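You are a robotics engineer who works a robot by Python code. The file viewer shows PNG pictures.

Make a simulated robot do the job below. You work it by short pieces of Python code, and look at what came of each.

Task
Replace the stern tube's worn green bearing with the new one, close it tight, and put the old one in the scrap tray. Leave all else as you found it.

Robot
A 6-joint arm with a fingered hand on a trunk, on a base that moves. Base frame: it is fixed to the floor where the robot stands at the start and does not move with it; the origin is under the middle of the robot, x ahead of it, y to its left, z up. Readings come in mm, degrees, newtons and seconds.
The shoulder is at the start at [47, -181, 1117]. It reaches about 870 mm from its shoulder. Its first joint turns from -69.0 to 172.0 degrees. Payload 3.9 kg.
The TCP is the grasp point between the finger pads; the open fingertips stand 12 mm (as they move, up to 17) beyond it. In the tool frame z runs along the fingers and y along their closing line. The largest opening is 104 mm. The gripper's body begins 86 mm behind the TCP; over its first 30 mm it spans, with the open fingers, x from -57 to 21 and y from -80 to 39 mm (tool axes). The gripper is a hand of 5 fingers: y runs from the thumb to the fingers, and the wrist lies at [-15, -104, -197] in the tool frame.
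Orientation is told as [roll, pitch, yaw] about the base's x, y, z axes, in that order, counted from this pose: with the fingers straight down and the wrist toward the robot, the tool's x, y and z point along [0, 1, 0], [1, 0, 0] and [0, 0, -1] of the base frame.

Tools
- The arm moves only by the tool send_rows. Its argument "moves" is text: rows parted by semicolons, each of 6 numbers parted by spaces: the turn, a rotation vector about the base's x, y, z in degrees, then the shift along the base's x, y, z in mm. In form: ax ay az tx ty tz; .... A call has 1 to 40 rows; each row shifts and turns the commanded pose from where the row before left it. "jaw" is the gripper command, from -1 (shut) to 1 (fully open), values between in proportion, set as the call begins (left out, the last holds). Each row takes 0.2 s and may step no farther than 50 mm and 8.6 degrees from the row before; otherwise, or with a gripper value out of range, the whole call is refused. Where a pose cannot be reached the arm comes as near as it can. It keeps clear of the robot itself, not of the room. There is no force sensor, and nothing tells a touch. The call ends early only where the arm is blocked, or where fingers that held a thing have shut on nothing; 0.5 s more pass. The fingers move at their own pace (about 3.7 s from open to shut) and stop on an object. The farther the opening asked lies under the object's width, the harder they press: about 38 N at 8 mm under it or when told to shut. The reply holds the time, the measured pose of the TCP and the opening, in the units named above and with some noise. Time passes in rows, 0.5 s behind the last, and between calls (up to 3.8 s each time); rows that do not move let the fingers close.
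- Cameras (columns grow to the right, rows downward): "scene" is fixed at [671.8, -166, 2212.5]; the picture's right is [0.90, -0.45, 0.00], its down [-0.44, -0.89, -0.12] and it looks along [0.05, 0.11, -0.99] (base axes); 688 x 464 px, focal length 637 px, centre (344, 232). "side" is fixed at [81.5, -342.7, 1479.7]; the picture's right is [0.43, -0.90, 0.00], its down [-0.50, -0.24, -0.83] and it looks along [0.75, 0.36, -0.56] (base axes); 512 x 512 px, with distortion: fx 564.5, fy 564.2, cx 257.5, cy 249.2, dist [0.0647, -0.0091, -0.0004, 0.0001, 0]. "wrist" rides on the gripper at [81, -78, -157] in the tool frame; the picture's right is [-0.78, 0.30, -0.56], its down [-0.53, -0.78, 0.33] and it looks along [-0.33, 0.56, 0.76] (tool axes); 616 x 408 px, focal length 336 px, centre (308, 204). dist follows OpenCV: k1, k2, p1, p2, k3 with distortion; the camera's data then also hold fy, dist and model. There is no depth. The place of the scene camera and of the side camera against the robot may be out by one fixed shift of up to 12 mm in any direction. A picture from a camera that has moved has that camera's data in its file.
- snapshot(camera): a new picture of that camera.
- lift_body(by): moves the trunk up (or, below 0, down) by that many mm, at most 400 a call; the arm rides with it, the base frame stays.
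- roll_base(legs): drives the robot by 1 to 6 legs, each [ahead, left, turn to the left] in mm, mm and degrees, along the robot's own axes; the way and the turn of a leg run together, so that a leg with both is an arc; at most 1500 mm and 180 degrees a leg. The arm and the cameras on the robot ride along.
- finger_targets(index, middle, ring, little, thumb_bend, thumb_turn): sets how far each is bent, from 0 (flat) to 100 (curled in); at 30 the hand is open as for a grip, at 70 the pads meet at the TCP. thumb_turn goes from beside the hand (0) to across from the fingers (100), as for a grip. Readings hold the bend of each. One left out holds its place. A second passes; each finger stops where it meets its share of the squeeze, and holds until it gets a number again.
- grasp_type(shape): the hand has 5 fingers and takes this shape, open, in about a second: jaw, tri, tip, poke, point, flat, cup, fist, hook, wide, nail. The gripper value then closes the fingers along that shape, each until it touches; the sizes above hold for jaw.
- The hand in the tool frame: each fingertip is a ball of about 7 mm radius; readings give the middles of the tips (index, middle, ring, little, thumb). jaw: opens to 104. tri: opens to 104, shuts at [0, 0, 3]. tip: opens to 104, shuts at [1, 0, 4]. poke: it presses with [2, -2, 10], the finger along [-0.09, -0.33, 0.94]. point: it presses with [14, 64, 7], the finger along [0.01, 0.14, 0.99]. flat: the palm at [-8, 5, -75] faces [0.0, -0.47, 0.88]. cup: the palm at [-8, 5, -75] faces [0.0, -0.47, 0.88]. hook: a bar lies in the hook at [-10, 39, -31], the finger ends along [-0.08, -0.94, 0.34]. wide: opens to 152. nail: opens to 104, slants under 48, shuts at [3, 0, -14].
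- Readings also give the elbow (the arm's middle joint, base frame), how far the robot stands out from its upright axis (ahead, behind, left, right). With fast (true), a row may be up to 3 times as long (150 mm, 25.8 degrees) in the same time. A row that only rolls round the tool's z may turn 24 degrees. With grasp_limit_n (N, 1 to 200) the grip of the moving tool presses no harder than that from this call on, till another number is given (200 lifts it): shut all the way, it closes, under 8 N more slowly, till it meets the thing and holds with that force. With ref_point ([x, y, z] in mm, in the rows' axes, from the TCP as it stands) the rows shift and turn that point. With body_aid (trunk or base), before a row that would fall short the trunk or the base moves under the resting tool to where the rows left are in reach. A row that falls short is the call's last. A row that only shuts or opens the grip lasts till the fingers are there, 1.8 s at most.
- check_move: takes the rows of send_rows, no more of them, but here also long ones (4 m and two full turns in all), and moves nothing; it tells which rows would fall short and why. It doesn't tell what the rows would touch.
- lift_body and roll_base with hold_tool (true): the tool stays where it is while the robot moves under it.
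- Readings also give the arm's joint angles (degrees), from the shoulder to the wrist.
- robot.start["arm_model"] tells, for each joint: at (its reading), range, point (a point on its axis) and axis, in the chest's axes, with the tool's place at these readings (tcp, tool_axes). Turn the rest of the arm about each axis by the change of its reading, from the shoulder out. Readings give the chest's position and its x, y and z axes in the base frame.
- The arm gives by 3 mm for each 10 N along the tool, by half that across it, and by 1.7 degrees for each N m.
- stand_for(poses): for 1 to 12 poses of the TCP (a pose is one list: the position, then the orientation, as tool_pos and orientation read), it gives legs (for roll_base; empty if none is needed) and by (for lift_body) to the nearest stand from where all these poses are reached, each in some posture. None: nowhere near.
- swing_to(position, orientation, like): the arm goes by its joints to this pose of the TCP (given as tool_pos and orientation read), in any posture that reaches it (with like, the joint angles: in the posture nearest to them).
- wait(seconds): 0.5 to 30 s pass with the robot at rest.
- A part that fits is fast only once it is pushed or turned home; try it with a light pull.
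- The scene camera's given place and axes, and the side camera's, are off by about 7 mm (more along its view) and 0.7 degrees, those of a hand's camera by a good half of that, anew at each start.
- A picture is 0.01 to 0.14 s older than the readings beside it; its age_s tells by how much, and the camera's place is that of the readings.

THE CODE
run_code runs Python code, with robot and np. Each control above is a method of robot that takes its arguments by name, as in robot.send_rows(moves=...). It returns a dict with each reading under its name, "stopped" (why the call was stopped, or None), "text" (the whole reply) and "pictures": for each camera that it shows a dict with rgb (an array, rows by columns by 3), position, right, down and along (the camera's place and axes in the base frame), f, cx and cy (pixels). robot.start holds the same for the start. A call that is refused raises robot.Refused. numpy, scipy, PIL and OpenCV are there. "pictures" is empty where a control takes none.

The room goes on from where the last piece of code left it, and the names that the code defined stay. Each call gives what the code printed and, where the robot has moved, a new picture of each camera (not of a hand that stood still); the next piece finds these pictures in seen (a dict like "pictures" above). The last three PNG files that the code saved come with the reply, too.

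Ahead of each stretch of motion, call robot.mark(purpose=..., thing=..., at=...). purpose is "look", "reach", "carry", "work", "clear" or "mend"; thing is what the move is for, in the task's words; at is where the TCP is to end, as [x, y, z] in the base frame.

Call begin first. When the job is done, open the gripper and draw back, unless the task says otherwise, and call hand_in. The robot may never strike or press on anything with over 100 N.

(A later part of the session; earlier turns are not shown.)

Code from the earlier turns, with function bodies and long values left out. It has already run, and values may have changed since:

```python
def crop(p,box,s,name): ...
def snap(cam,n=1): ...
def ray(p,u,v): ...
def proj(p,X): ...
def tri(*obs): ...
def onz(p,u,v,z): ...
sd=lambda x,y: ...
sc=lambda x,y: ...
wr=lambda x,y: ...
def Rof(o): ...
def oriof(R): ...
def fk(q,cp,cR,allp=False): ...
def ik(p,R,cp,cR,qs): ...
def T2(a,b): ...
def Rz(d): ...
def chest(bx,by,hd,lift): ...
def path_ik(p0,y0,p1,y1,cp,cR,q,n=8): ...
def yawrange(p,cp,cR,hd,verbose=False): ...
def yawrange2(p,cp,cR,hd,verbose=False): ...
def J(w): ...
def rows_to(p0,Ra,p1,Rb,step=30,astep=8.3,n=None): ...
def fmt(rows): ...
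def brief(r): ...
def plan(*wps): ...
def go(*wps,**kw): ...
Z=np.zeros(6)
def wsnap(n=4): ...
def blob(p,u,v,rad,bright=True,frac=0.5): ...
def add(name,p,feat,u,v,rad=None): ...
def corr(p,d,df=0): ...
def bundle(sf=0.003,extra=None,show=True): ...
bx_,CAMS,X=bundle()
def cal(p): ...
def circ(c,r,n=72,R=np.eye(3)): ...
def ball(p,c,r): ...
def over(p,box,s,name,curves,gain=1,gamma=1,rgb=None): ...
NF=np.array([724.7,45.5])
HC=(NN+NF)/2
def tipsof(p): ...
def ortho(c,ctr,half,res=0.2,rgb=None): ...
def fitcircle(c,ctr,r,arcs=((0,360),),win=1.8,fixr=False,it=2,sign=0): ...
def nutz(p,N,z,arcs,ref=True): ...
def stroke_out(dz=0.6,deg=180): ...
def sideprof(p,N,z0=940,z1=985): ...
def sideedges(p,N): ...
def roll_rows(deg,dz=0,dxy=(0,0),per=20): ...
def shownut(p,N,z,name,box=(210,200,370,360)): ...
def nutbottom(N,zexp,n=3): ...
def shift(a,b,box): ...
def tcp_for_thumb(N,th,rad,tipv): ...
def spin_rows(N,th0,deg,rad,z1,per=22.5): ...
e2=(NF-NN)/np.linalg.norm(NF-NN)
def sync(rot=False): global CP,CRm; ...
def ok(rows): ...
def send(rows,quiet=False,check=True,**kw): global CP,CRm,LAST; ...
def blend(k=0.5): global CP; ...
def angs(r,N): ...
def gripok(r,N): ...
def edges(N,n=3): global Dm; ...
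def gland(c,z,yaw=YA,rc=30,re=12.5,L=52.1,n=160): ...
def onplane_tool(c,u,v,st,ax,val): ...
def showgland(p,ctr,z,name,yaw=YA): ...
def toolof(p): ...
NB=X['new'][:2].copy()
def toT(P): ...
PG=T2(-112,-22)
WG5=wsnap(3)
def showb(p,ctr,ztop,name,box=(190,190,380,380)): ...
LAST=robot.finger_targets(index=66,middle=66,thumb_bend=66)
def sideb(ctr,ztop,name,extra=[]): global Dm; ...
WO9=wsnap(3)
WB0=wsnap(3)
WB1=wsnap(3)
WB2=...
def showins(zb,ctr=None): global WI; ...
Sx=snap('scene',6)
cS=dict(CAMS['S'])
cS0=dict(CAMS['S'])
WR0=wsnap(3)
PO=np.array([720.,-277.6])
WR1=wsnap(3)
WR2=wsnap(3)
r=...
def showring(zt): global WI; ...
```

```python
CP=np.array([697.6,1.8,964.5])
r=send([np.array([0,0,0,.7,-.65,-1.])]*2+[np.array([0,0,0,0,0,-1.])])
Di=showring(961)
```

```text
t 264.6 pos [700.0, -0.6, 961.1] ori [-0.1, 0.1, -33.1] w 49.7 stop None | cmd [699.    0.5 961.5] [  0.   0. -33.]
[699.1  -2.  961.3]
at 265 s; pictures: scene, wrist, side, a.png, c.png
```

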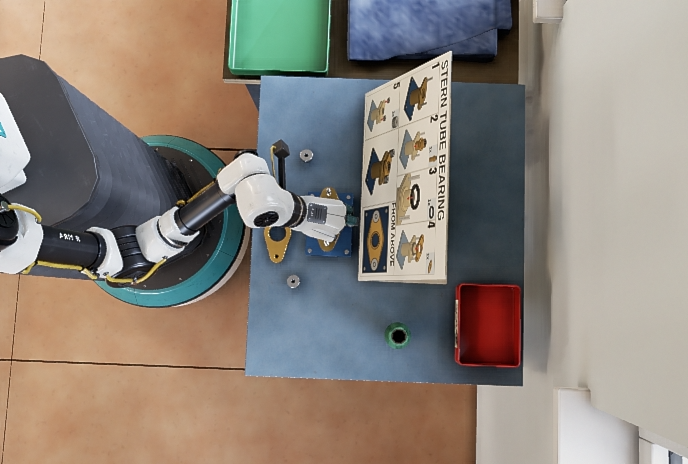

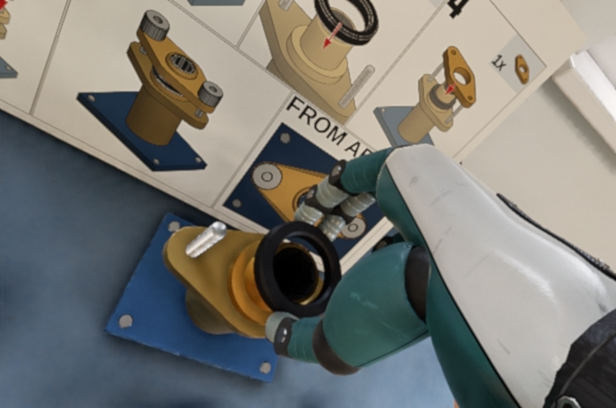

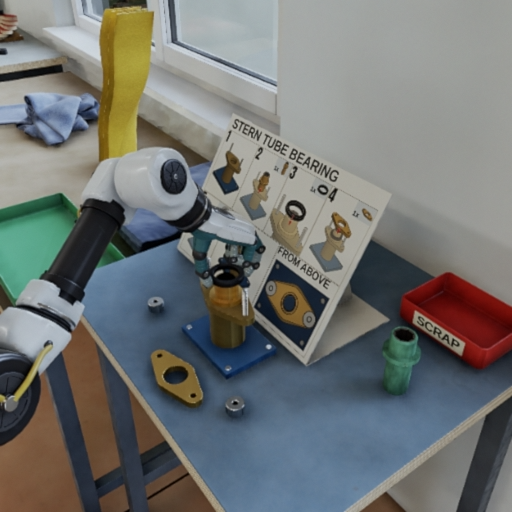

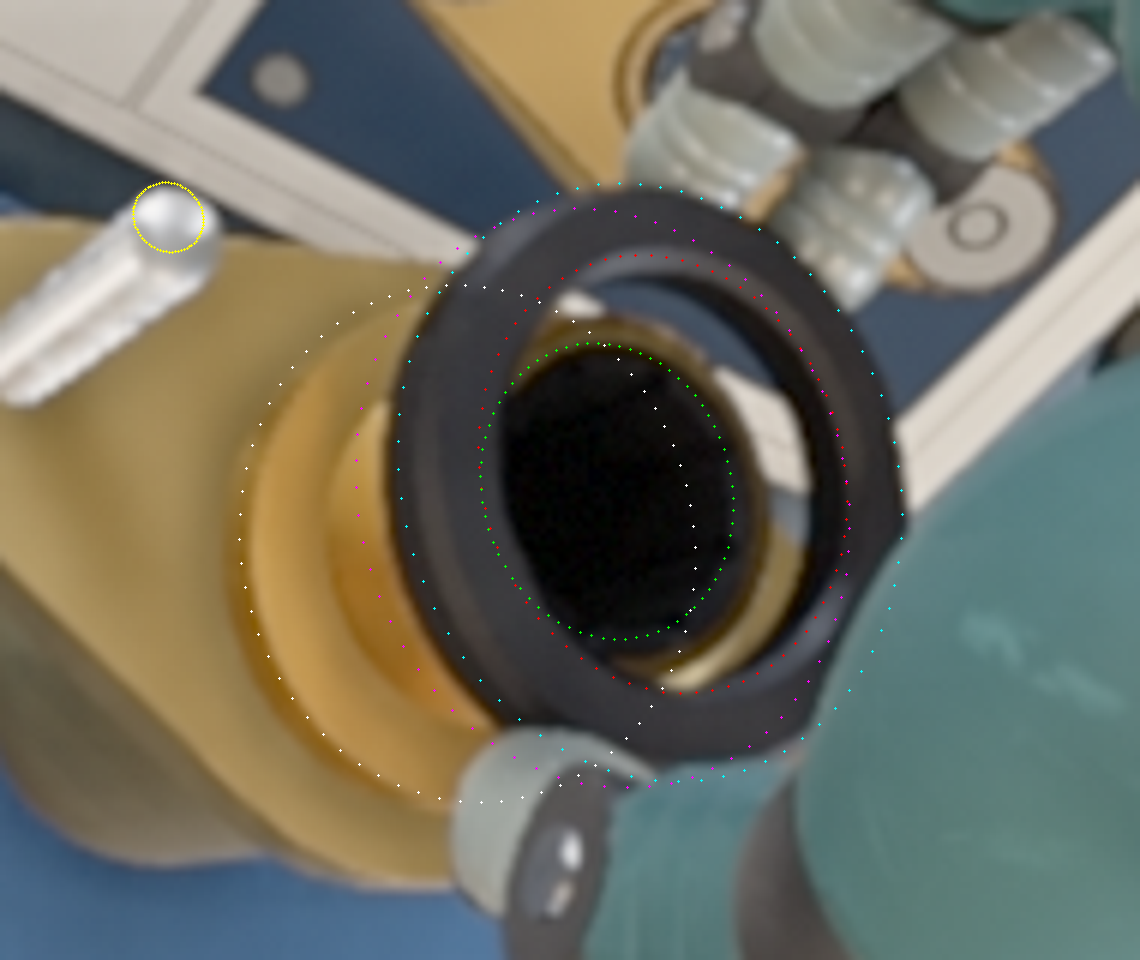

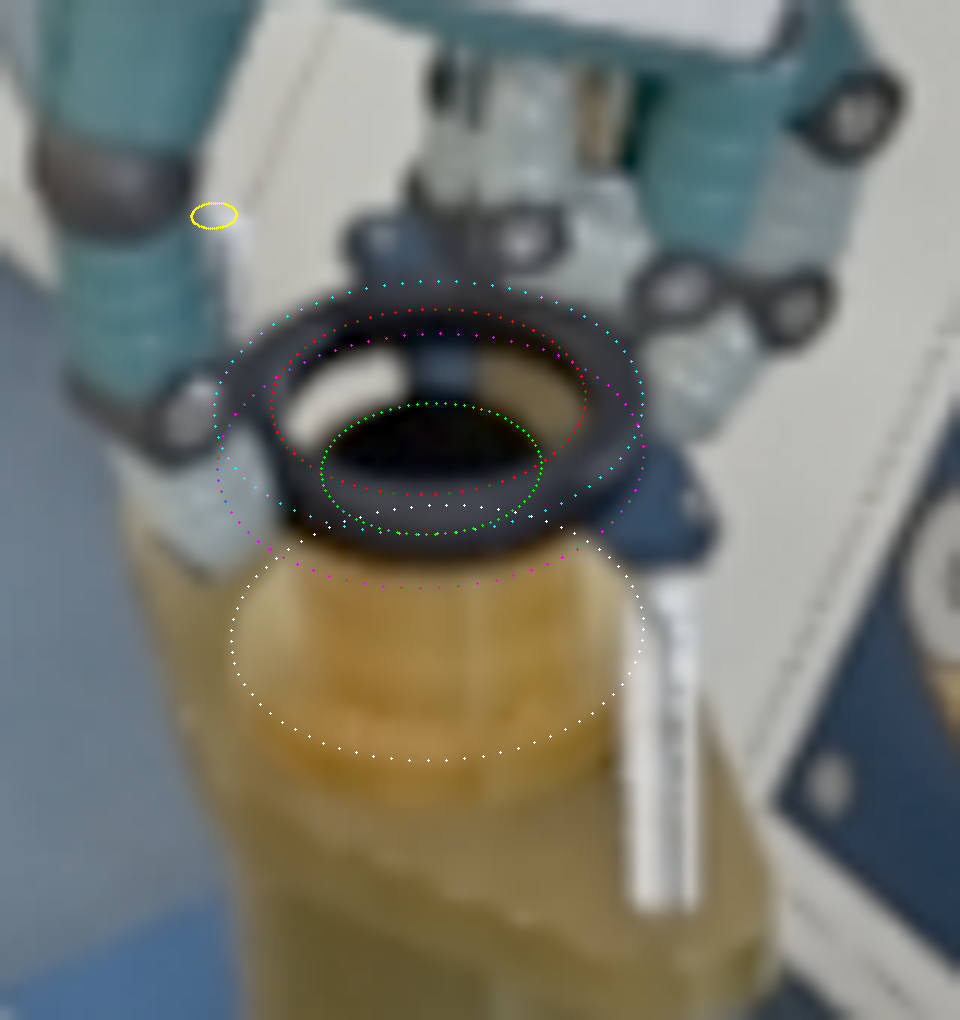

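```python
def rest(s):
    global LAST
    LAST=robot.wait(seconds=s); return LAST
for i in range(4):
    r=rest(0.5); D=snap('side',2); print(r['t'],r['tool_pos'],r['chest position'],shift(Di,D,(130,150,230,235)))
Di=showring(961.5)
```

```text
265.1 [699.8, -0.6, 961.2] [196.4, 338.4, 1343.0] (array([-0.13,  0.57], dtype=float32), 0.995)
265.6 [699.7, -0.5, 961.2] [196.4, 338.4, 1343.0] (array([-0.15,  0.58], dtype=float32), 0.994)
266.1 [699.8, -0.5, 961.2] [196.4, 338.4, 1343.0] (array([-0.16,  0.54], dtype=float32), 0.994)
266.6 [699.8, -0.5, 961.2] [196.4, 338.4, 1343.0] (array([-0.14,  0.55], dtype=float32), 0.994)
[698.9  -1.8 961.4]
at 267 s; pictures: scene, wrist, side, a.png, c.png
```

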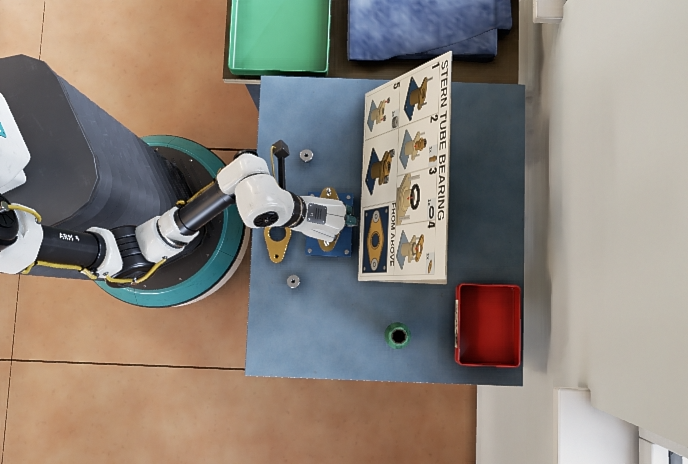

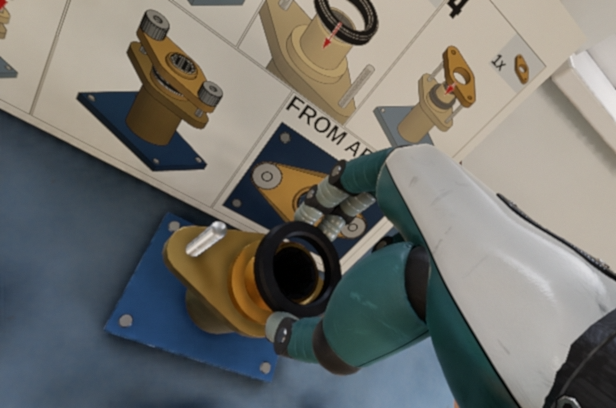

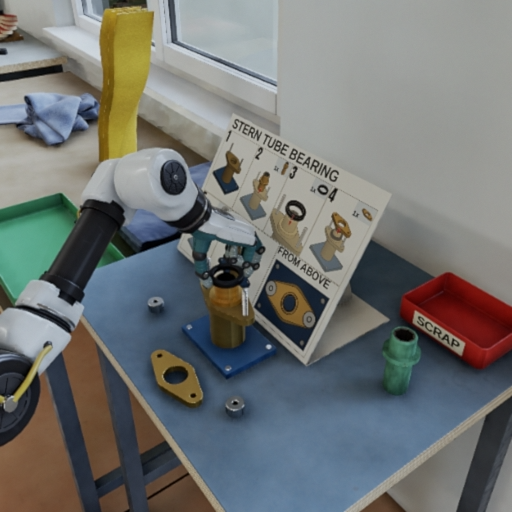

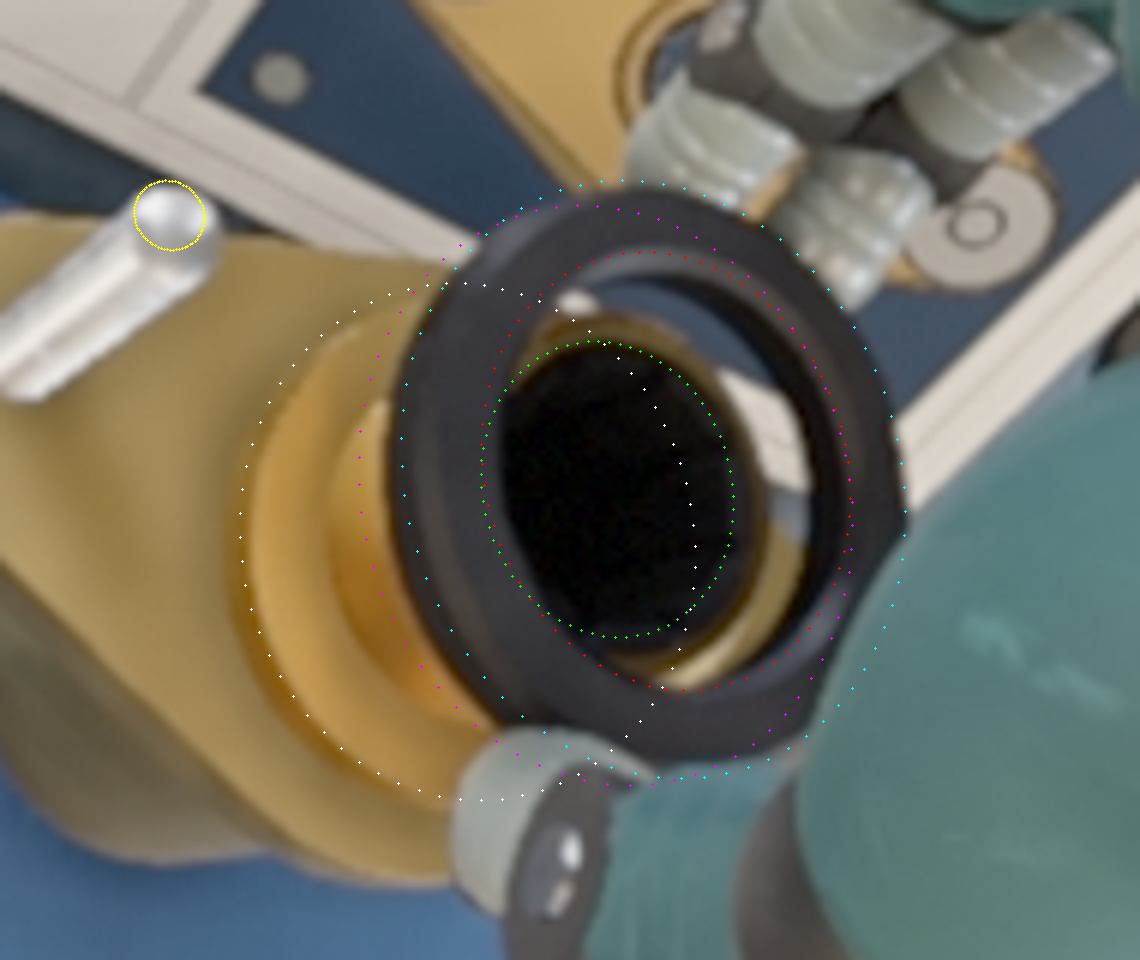

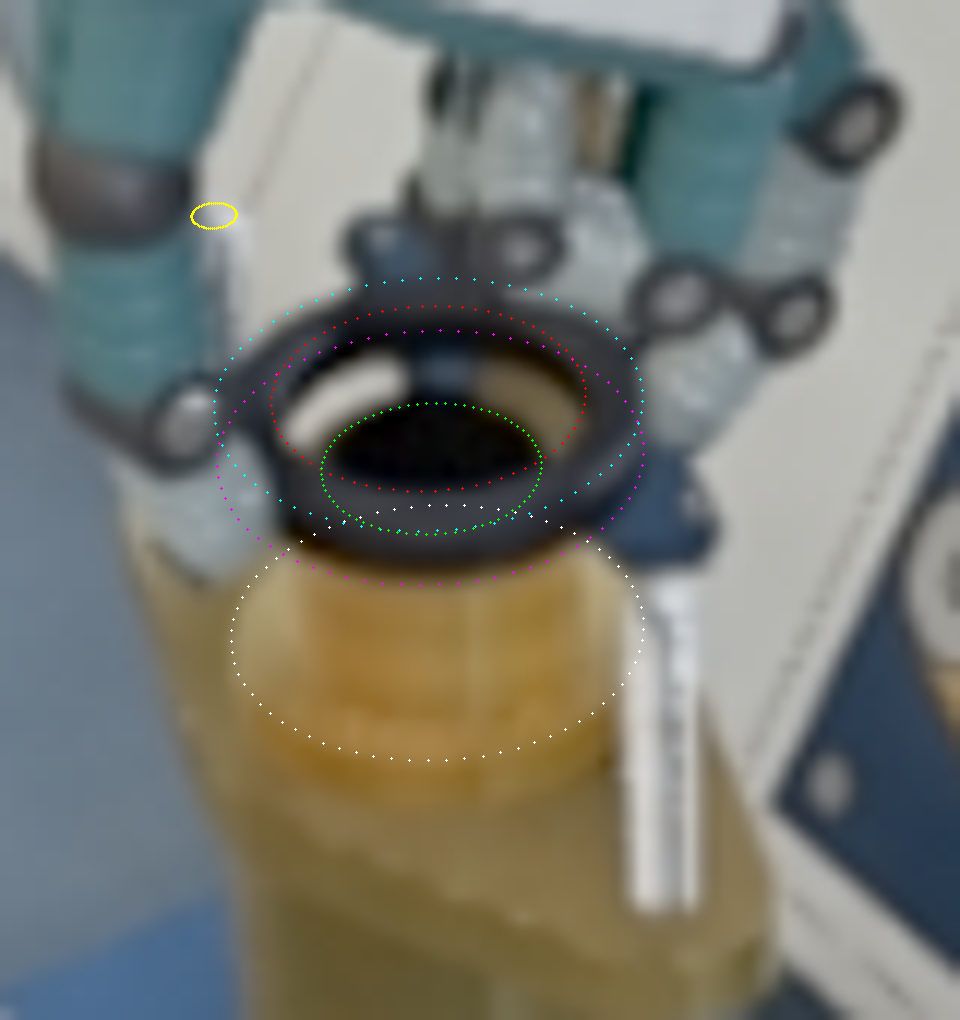

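```python
CP=np.array([699.8,-.7,961.2])
r=send([np.array([0,0,0,-.5,.35,-1.5])]+[np.array([0,0,0,0,0,-z]) for z in (2,2,2.5,3,3)]+[Z])
Di=showring(947.3); print(angs(r,HC))
```

```text
t 268.2 pos [699.4, 0.1, 947.0] ori [-0.1, 0.1, -33.1] w 49.7 stop None | cmd [699.3  -0.4 947.2] [  0.   0. -33.]
[698.9  -0.5 946.6]
('nut in tool', array([-0.1,  0.3]), 'ang', array([ 16., -13., 180.]), 'rad', array([34.1, 34. , 31.8]), [[9.2, 33.1, 4.2], [-7.6, 33.5, 3.3], [0.0, -31.5, 2.6]], [50.0, 50.0, 100.0, 100.0, 52.0, 100.0])
at 268 s; pictures: scene, wrist, side, a.png, c.png
```

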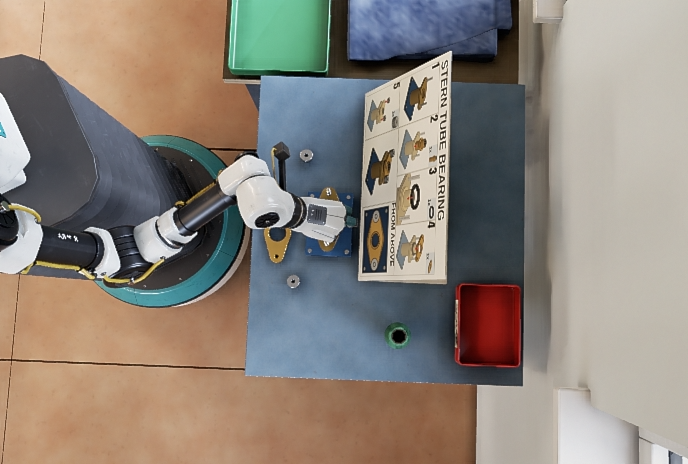

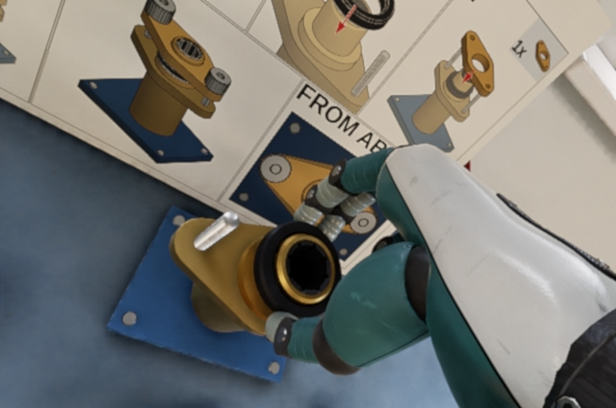

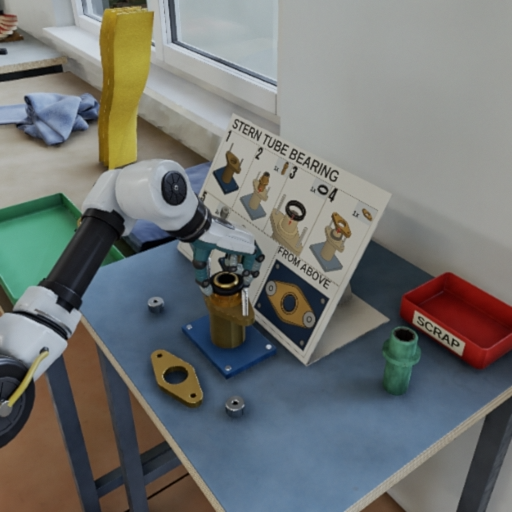

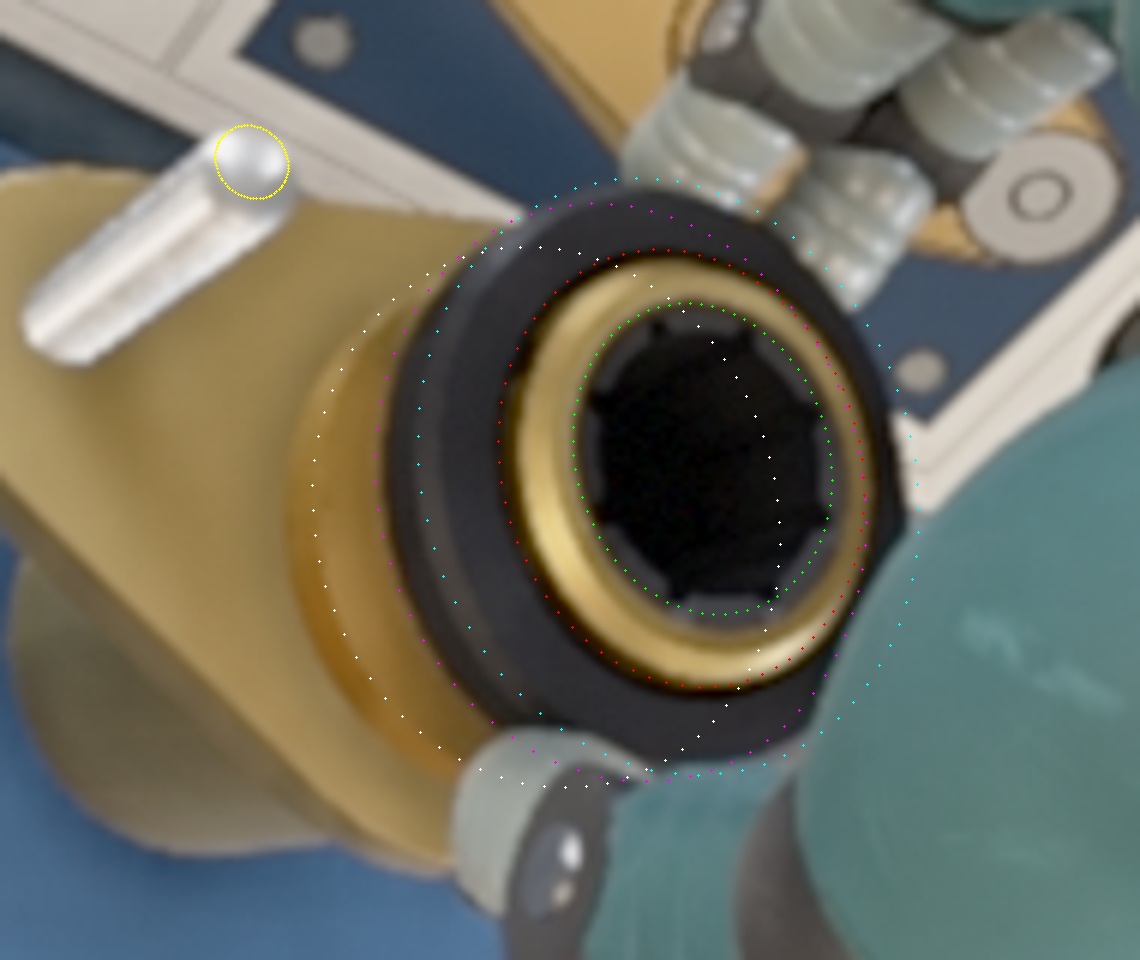

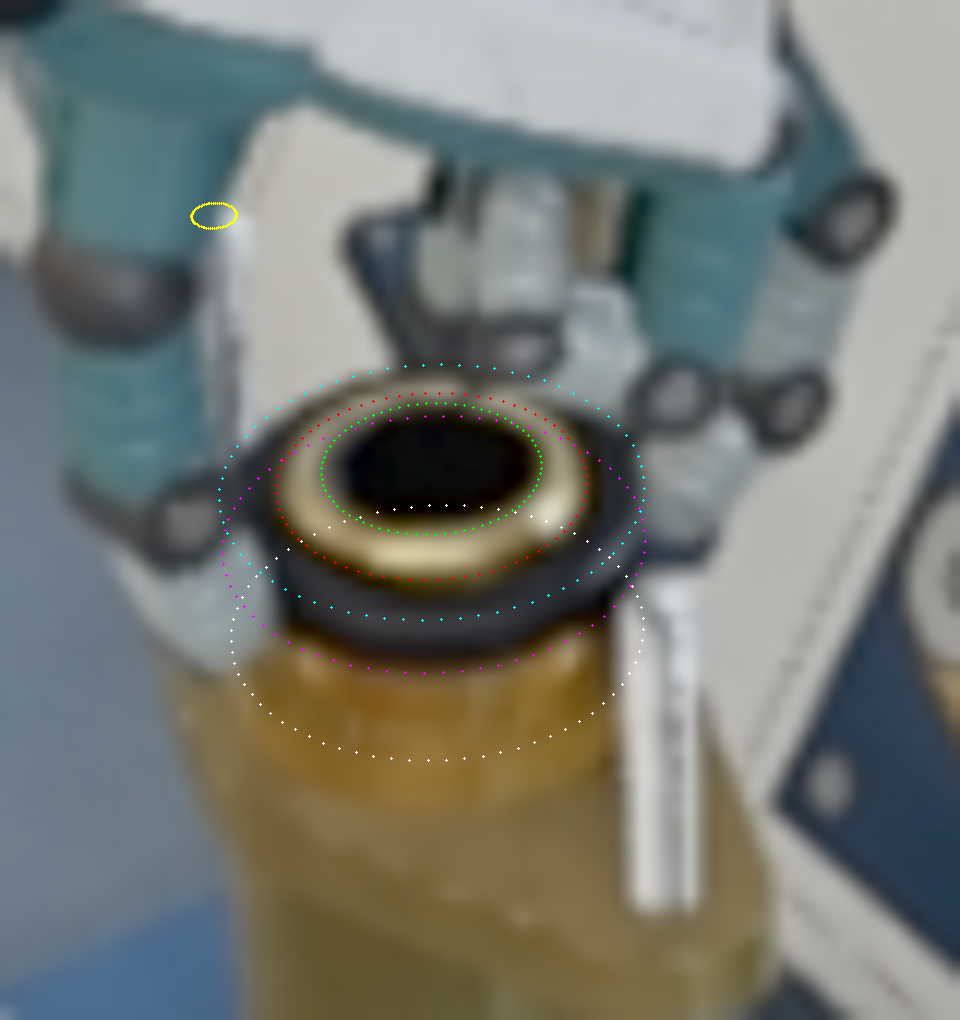

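```python
r=go(([699.4,-.3,936],-33,4),([699.4,-.3,931.6],-33,2.2))
robot.mark(purpose="clear",thing="black ring",at=[*HC,975])
r=send([Z],jaw=J(66))
Di=showring(933)
Sx=snap('scene',6); cS=dict(CAMS['S']); cS['rgb']=Sx['rgb']; cD=dict(CAMS['D']); cD['rgb']=Di['rgb']
for c in (cD,cal(WG5)):
    print(fitcircle(c,[*PG,830.5],20.3,win=3,it=3),fitcircle(c,[*(PG+52*e2),830.5],4.7,win=2.5,it=3),fitcircle(c,[*(PG-52*e2),830.5],4.7,win=2.5,it=3))
over(cD,(140,335,215,415),12,'b.png',[gland(PG,830.5,re=13.5),circ([*PG,830.5],20.3),circ([*(PG+52*e2),830.5],4.7),circ([*(PG-52*e2),830.5],4.7)])
print(PG,PG+52*e2,PG-52*e2)
```

```text
t 269.6 pos [699.0, -0.7, 931.6] ori [-0.1, 0.0, -33.1] w 49.7 stop None | cmd [699.4  -0.3 931.6] [  0.   0. -33.]
t 270.9 pos [700.0, -0.7, 930.1] ori [-0.1, 0.1, -33.1] w 67.4 stop None | cmd [699.4  -0.3 931.6] [  0.   0. -33.]
[699.2  -0.8 931. ]
(array([588.01885738,  32.72771114, 830.5       ]), np.float64(18.855838258716044), np.float64(0.10596263239635562)) (array([612.50175243,  78.59634691, 830.5       ]), np.float64(3.993080471815751), np.float64(0.08666568080993686)) (array([563.30736194, -12.67630441, 830.5       ]), np.float64(4.173640964928075), np.float64(0.08167167869906189))
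(array([588.13846515,  34.55858079, 830.5       ]), np.float64(19.09925718645971), np.float64(0.09564544304018163)) (array([612.60632518,  79.94915925, 830.5       ]), np.float64(4.3737013169441825), np.float64(0.09011792329885981)) (array([565.59703601,  -9.98698865, 830.5       ]), np.float64(4.051414406526889), np.float64(0.5513828052773966))
[590.84121559  34.43418561] [615.8741866   80.01214478] [565.80824457 -11.14377357]
at 271 s; pictures: scene, wrist, side, a.png, c.png, b.png
```

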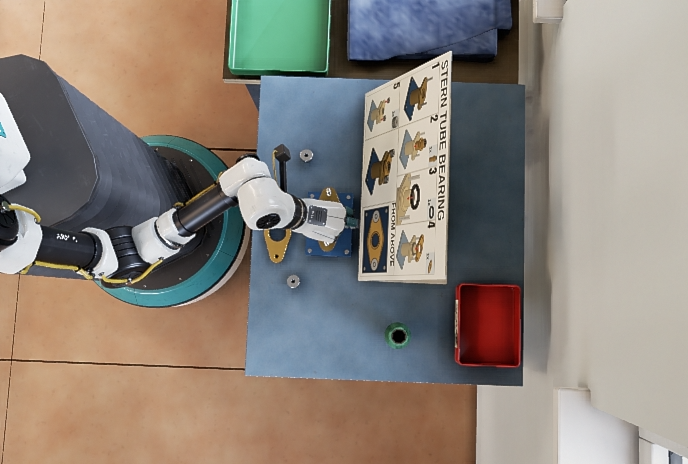

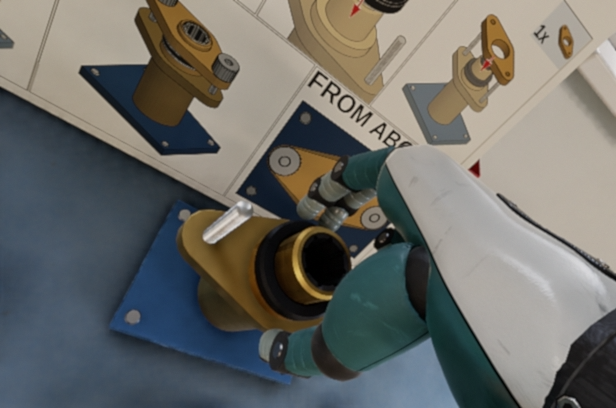

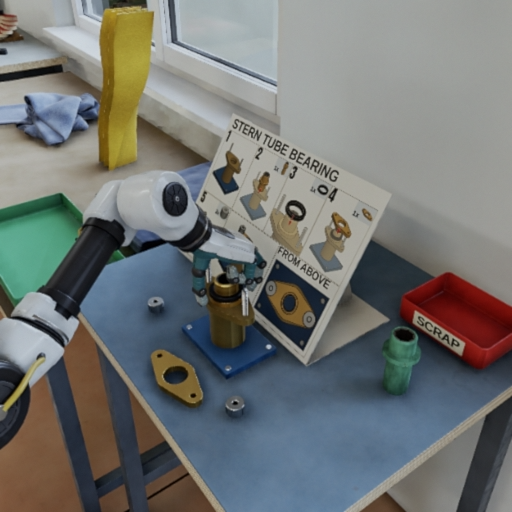

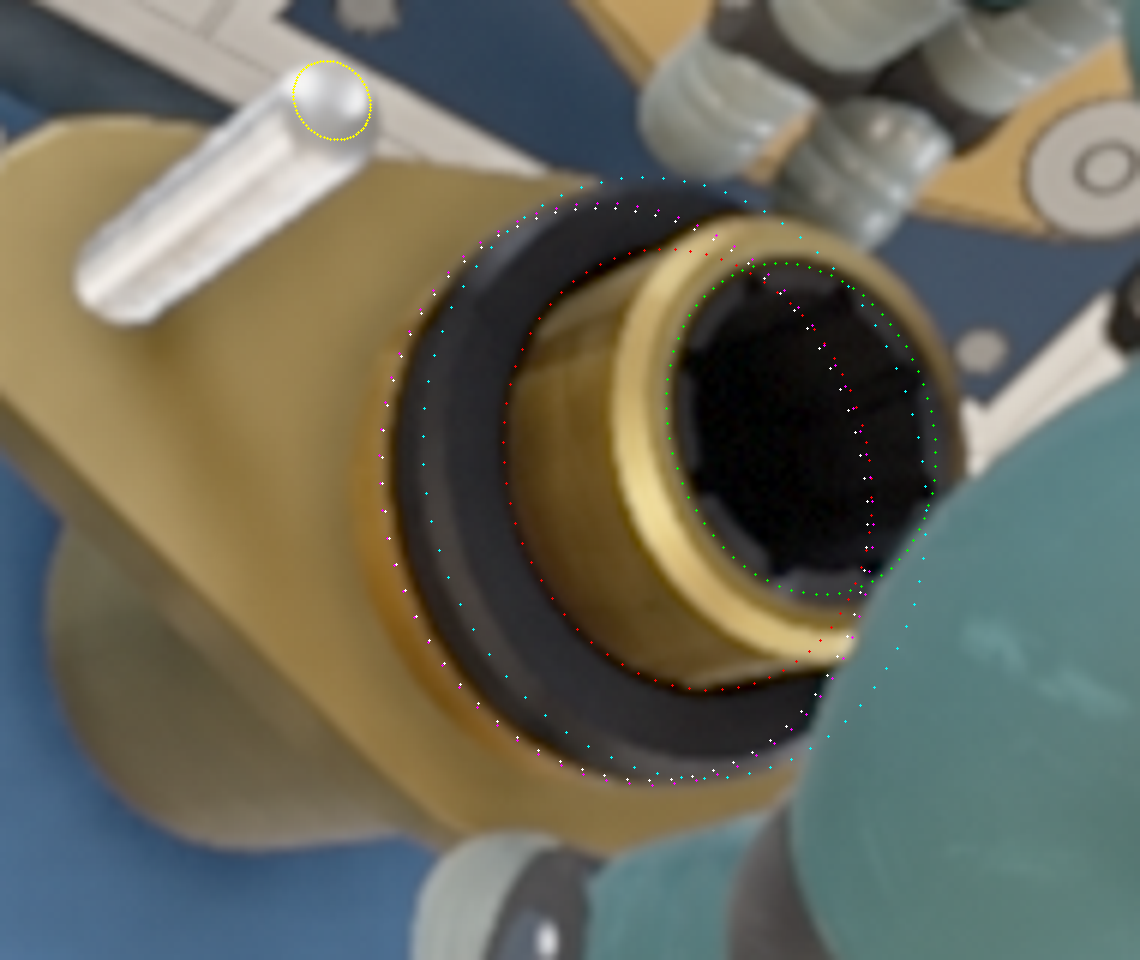

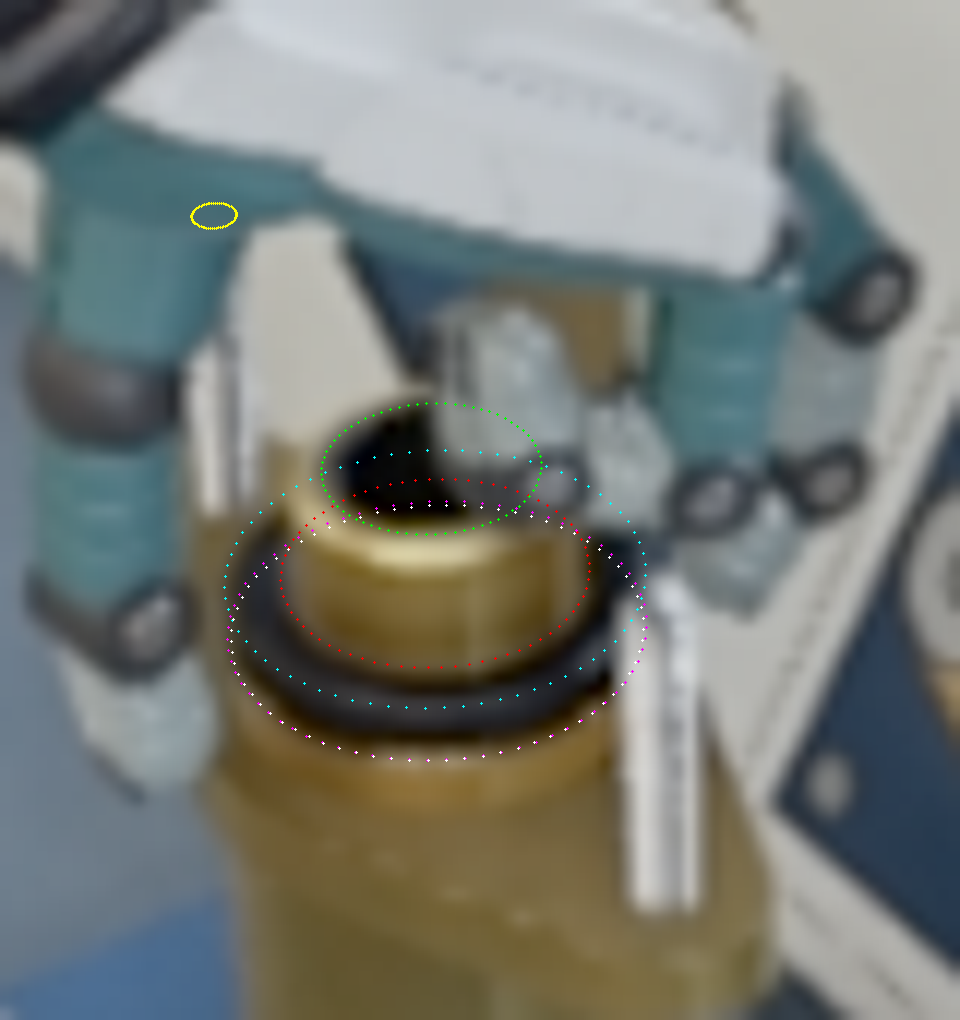

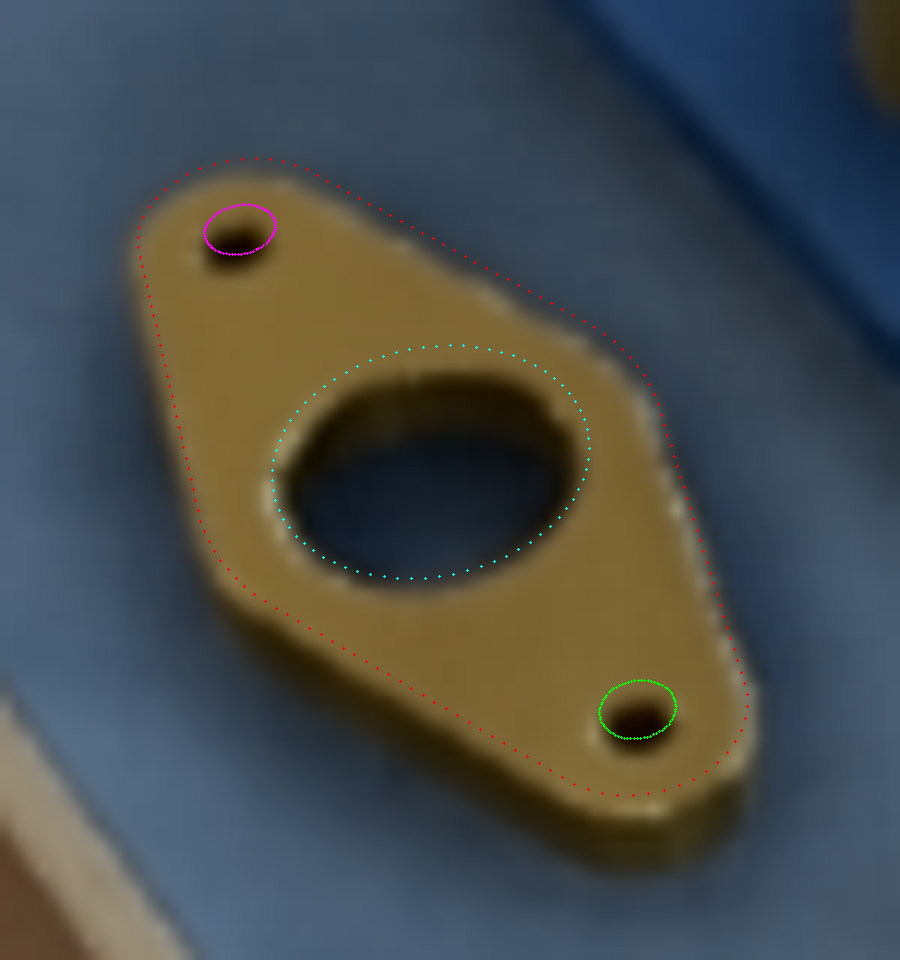

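```python
PG=np.array([588.7,33.6]); YG=-28.3
robot.mark(purpose="reach",thing="gland plate",at=[*PG,830.5])
r=go(([*HC,972],-32,14),([*T2(-95,-20),975],YG,28),([*PG,950],YG,25),([*PG,856],YG,30),([*PG,842],YG,7),jaw=J(70))
p=wsnap(2); tp=toolof(p)[0]; print(tp.round(1)); CP=(np.array(LAST['tool_pos'])+tp+CP)/3
print(fitcircle(cal(p),[*PG,829.3],19.3,win=2.5,it=3))
r=go(([*PG,834],YG,4),([*PG,830.6],YG,1.8),jaw=J(66)); print(angs(r,PG))
p=wsnap(3); print(toolof(p)[0].round(1)); showgland(p,PG,829.3,'a.png',YG)
print(fitcircle(cal(p),[*PG,829.3],19.3,win=2.5,it=3))
Dm=snap('side',4); crop(Dm,(130,325,230,415),10,'b.png')
```

```text
t 275.0 pos [589.7, 32.3, 843.3] ori [0.2, 0.2, -28.6] w 71.0 stop None | cmd [588.7  33.6 842. ] [  0.    0.  -28.3]
[589.3  33.1 842. ]
(array([588.62700125,  34.87013617, 829.3       ]), np.float64(19.11319006124052), np.float64(0.09553160626136936))
t 276.2 pos [590.2, 34.5, 831.6] ori [0.1, 0.0, -28.6] w 67.0 stop None | cmd [588.7  33.6 830.6] [  0.    0.  -28.3]
('nut in tool', array([-1.5, -0.9]), 'ang', array([ 15., -10., 178.]), 'rad', array([41.8, 40.9, 40.6]), [[9.2, 39.5, 4.3], [-8.4, 39.4, 3.9], [0.2, -41.5, 3.6]], [45.0, 45.0, 95.0, 96.0, 44.0, 99.0])
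[589.4  33.  831.8]
(array([588.58343024,  32.65958306, 829.3       ]), np.float64(19.170407458597264), np.float64(0.09953869895795897))
at 276 s; pictures: scene, wrist, side, a.png, b.png
```

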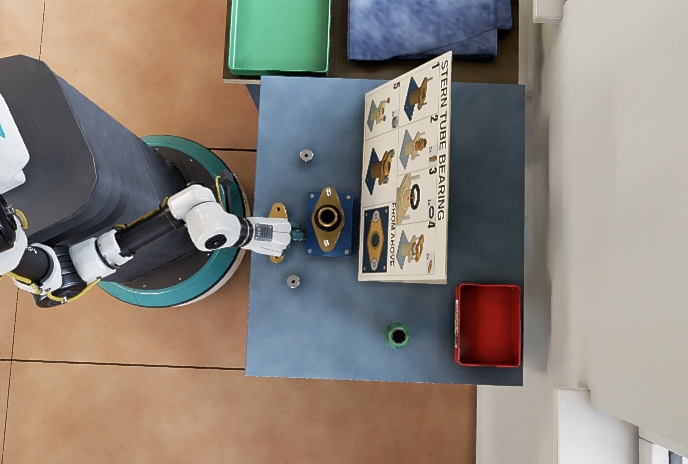

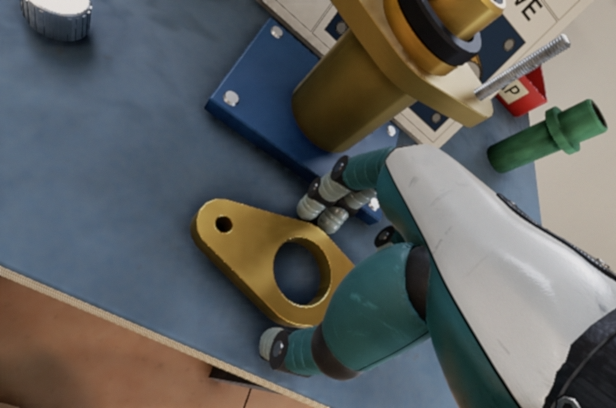

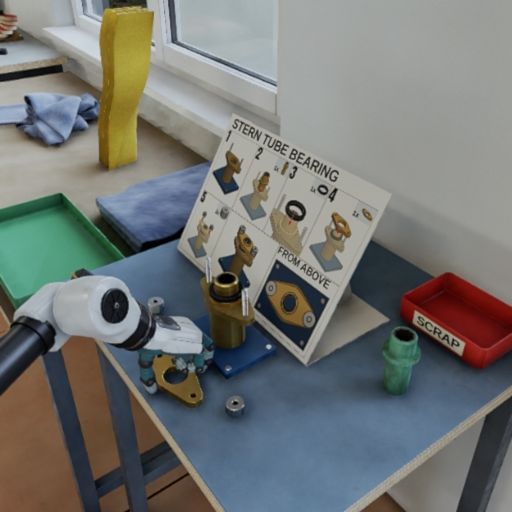

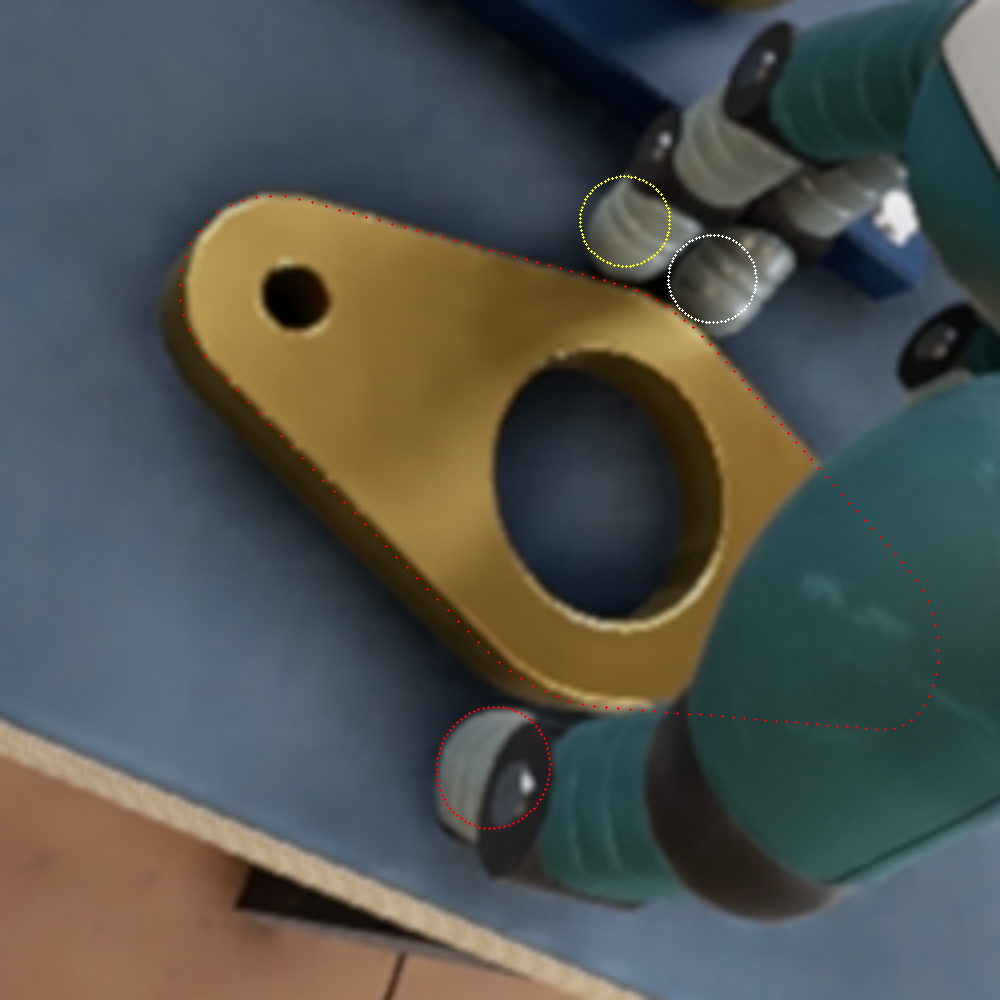

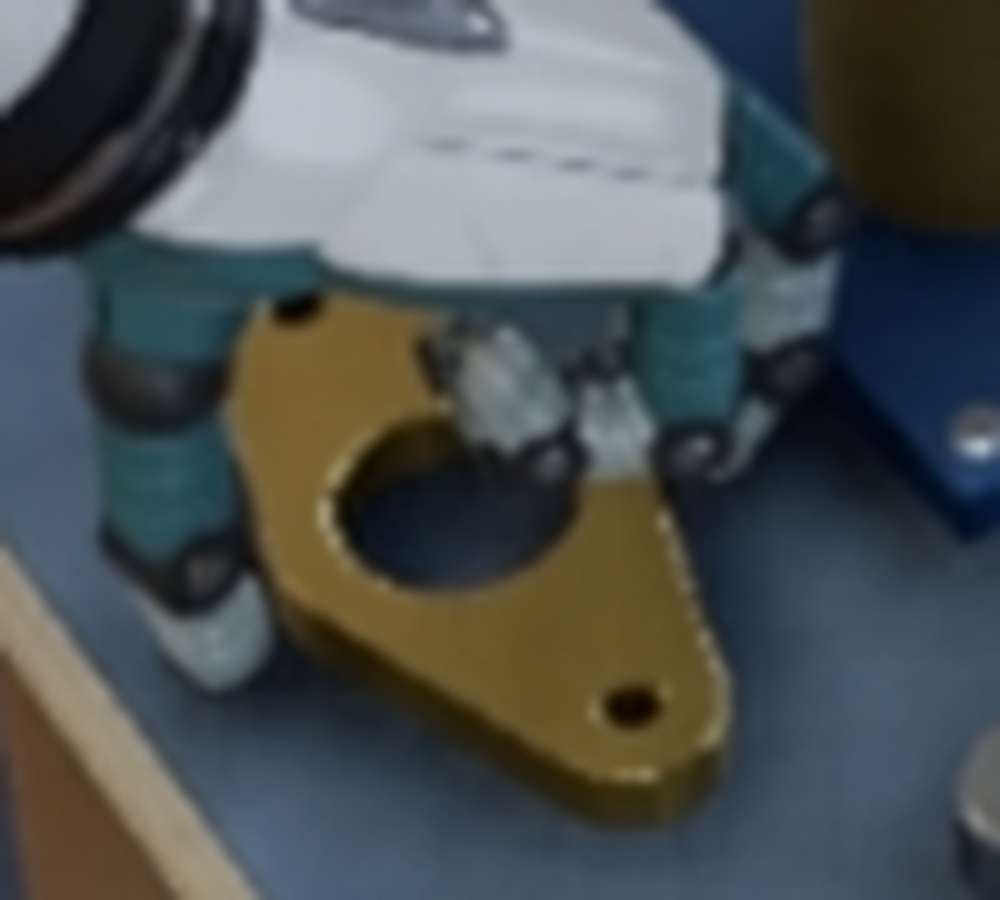

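```python
CP=np.array([589.6,34.0,831.7])
r=send([np.array([0,0,0,-.8,-.4,-1.4]),Z],jaw=J(56)); print(angs(r,PG))
r=send([Z]*2,jaw=J(40),grasp_limit_n=14); print(angs(r,PG))
WG6=wsnap(3); showgland(WG6,PG,829.3,'a.png',YG); print(toolof(WG6)[0].round(1))
robot.mark(purpose="carry",thing="gland plate, onto the studs",at=[*HC,944])
r=send([np.array([0,0,0,0,0,3.])]*4+[Z]); print(angs(r,PG))
WG7=wsnap(3); showgland(WG7,PG,841,'b.png',YG); print(toolof(WG7)[0].round(1),shift(WG6,WG7,(205,210,245,240)),shift(WG6,WG7,(268,232,325,310)))
Dm=snap('side',4); crop(Dm,(130,325,230,415),10,'c.png')
```

```text
t 277.1 pos [587.8, 33.8, 831.4] ori [0.3, 0.1, -28.6] w 56.0 stop None | cmd [588.8  33.6 830.3] [  0.    0.  -28.3]
('nut in tool', array([0.3, 0.9]), 'ang', array([  13.,  -13., -180.]), 'rad', array([34.4, 33.5, 36.1]), [[8.2, 34.4, 3.7], [-7.1, 33.6, 2.7], [0.0, -35.2, 3.0]], [49.0, 49.0, 96.0, 98.0, 48.0, 100.0])
t 277.8 pos [588.0, 33.6, 831.5] ori [0.3, -0.1, -28.6] w 51.4 stop None | cmd [588.8  33.6 830.3] [  0.    0.  -28.3]
('nut in tool', array([0.3, 0.6]), 'ang', array([  17.,  -17., -179.]), 'rad', array([32.2, 32.6, 35.7]), [[9.6, 31.5, 3.6], [-9.1, 31.8, 3.2], [0.0, -35.1, 2.6]], [50.0, 51.0, 100.0, 100.0, 50.0, 100.0])
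[588.7  33.8 831.5]
t 279.3 pos [586.9, 33.8, 839.7] ori [0.3, 0.2, -28.6] w 50.6 stop None | cmd [588.8  33.6 842.3] [  0.    0.  -28.3]
('nut in tool', array([0.7, 1.7]), 'ang', array([  17.,  -17., -179.]), 'rad', array([31.1, 31.8, 36.8]), [[9.6, 31.5, 3.6], [-8.6, 32.1, 3.7], [0.0, -35.1, 2.6]], [50.0, 51.0, 100.0, 100.0, 50.0, 100.0])
[588.   32.3 839.1] (array([-0.77,  0.74], dtype=float32), 0.992) (array([-0.34,  0.12], dtype=float32), 0.868)
at 279 s; pictures: scene, wrist, side, a.png, b.png, c.png
```

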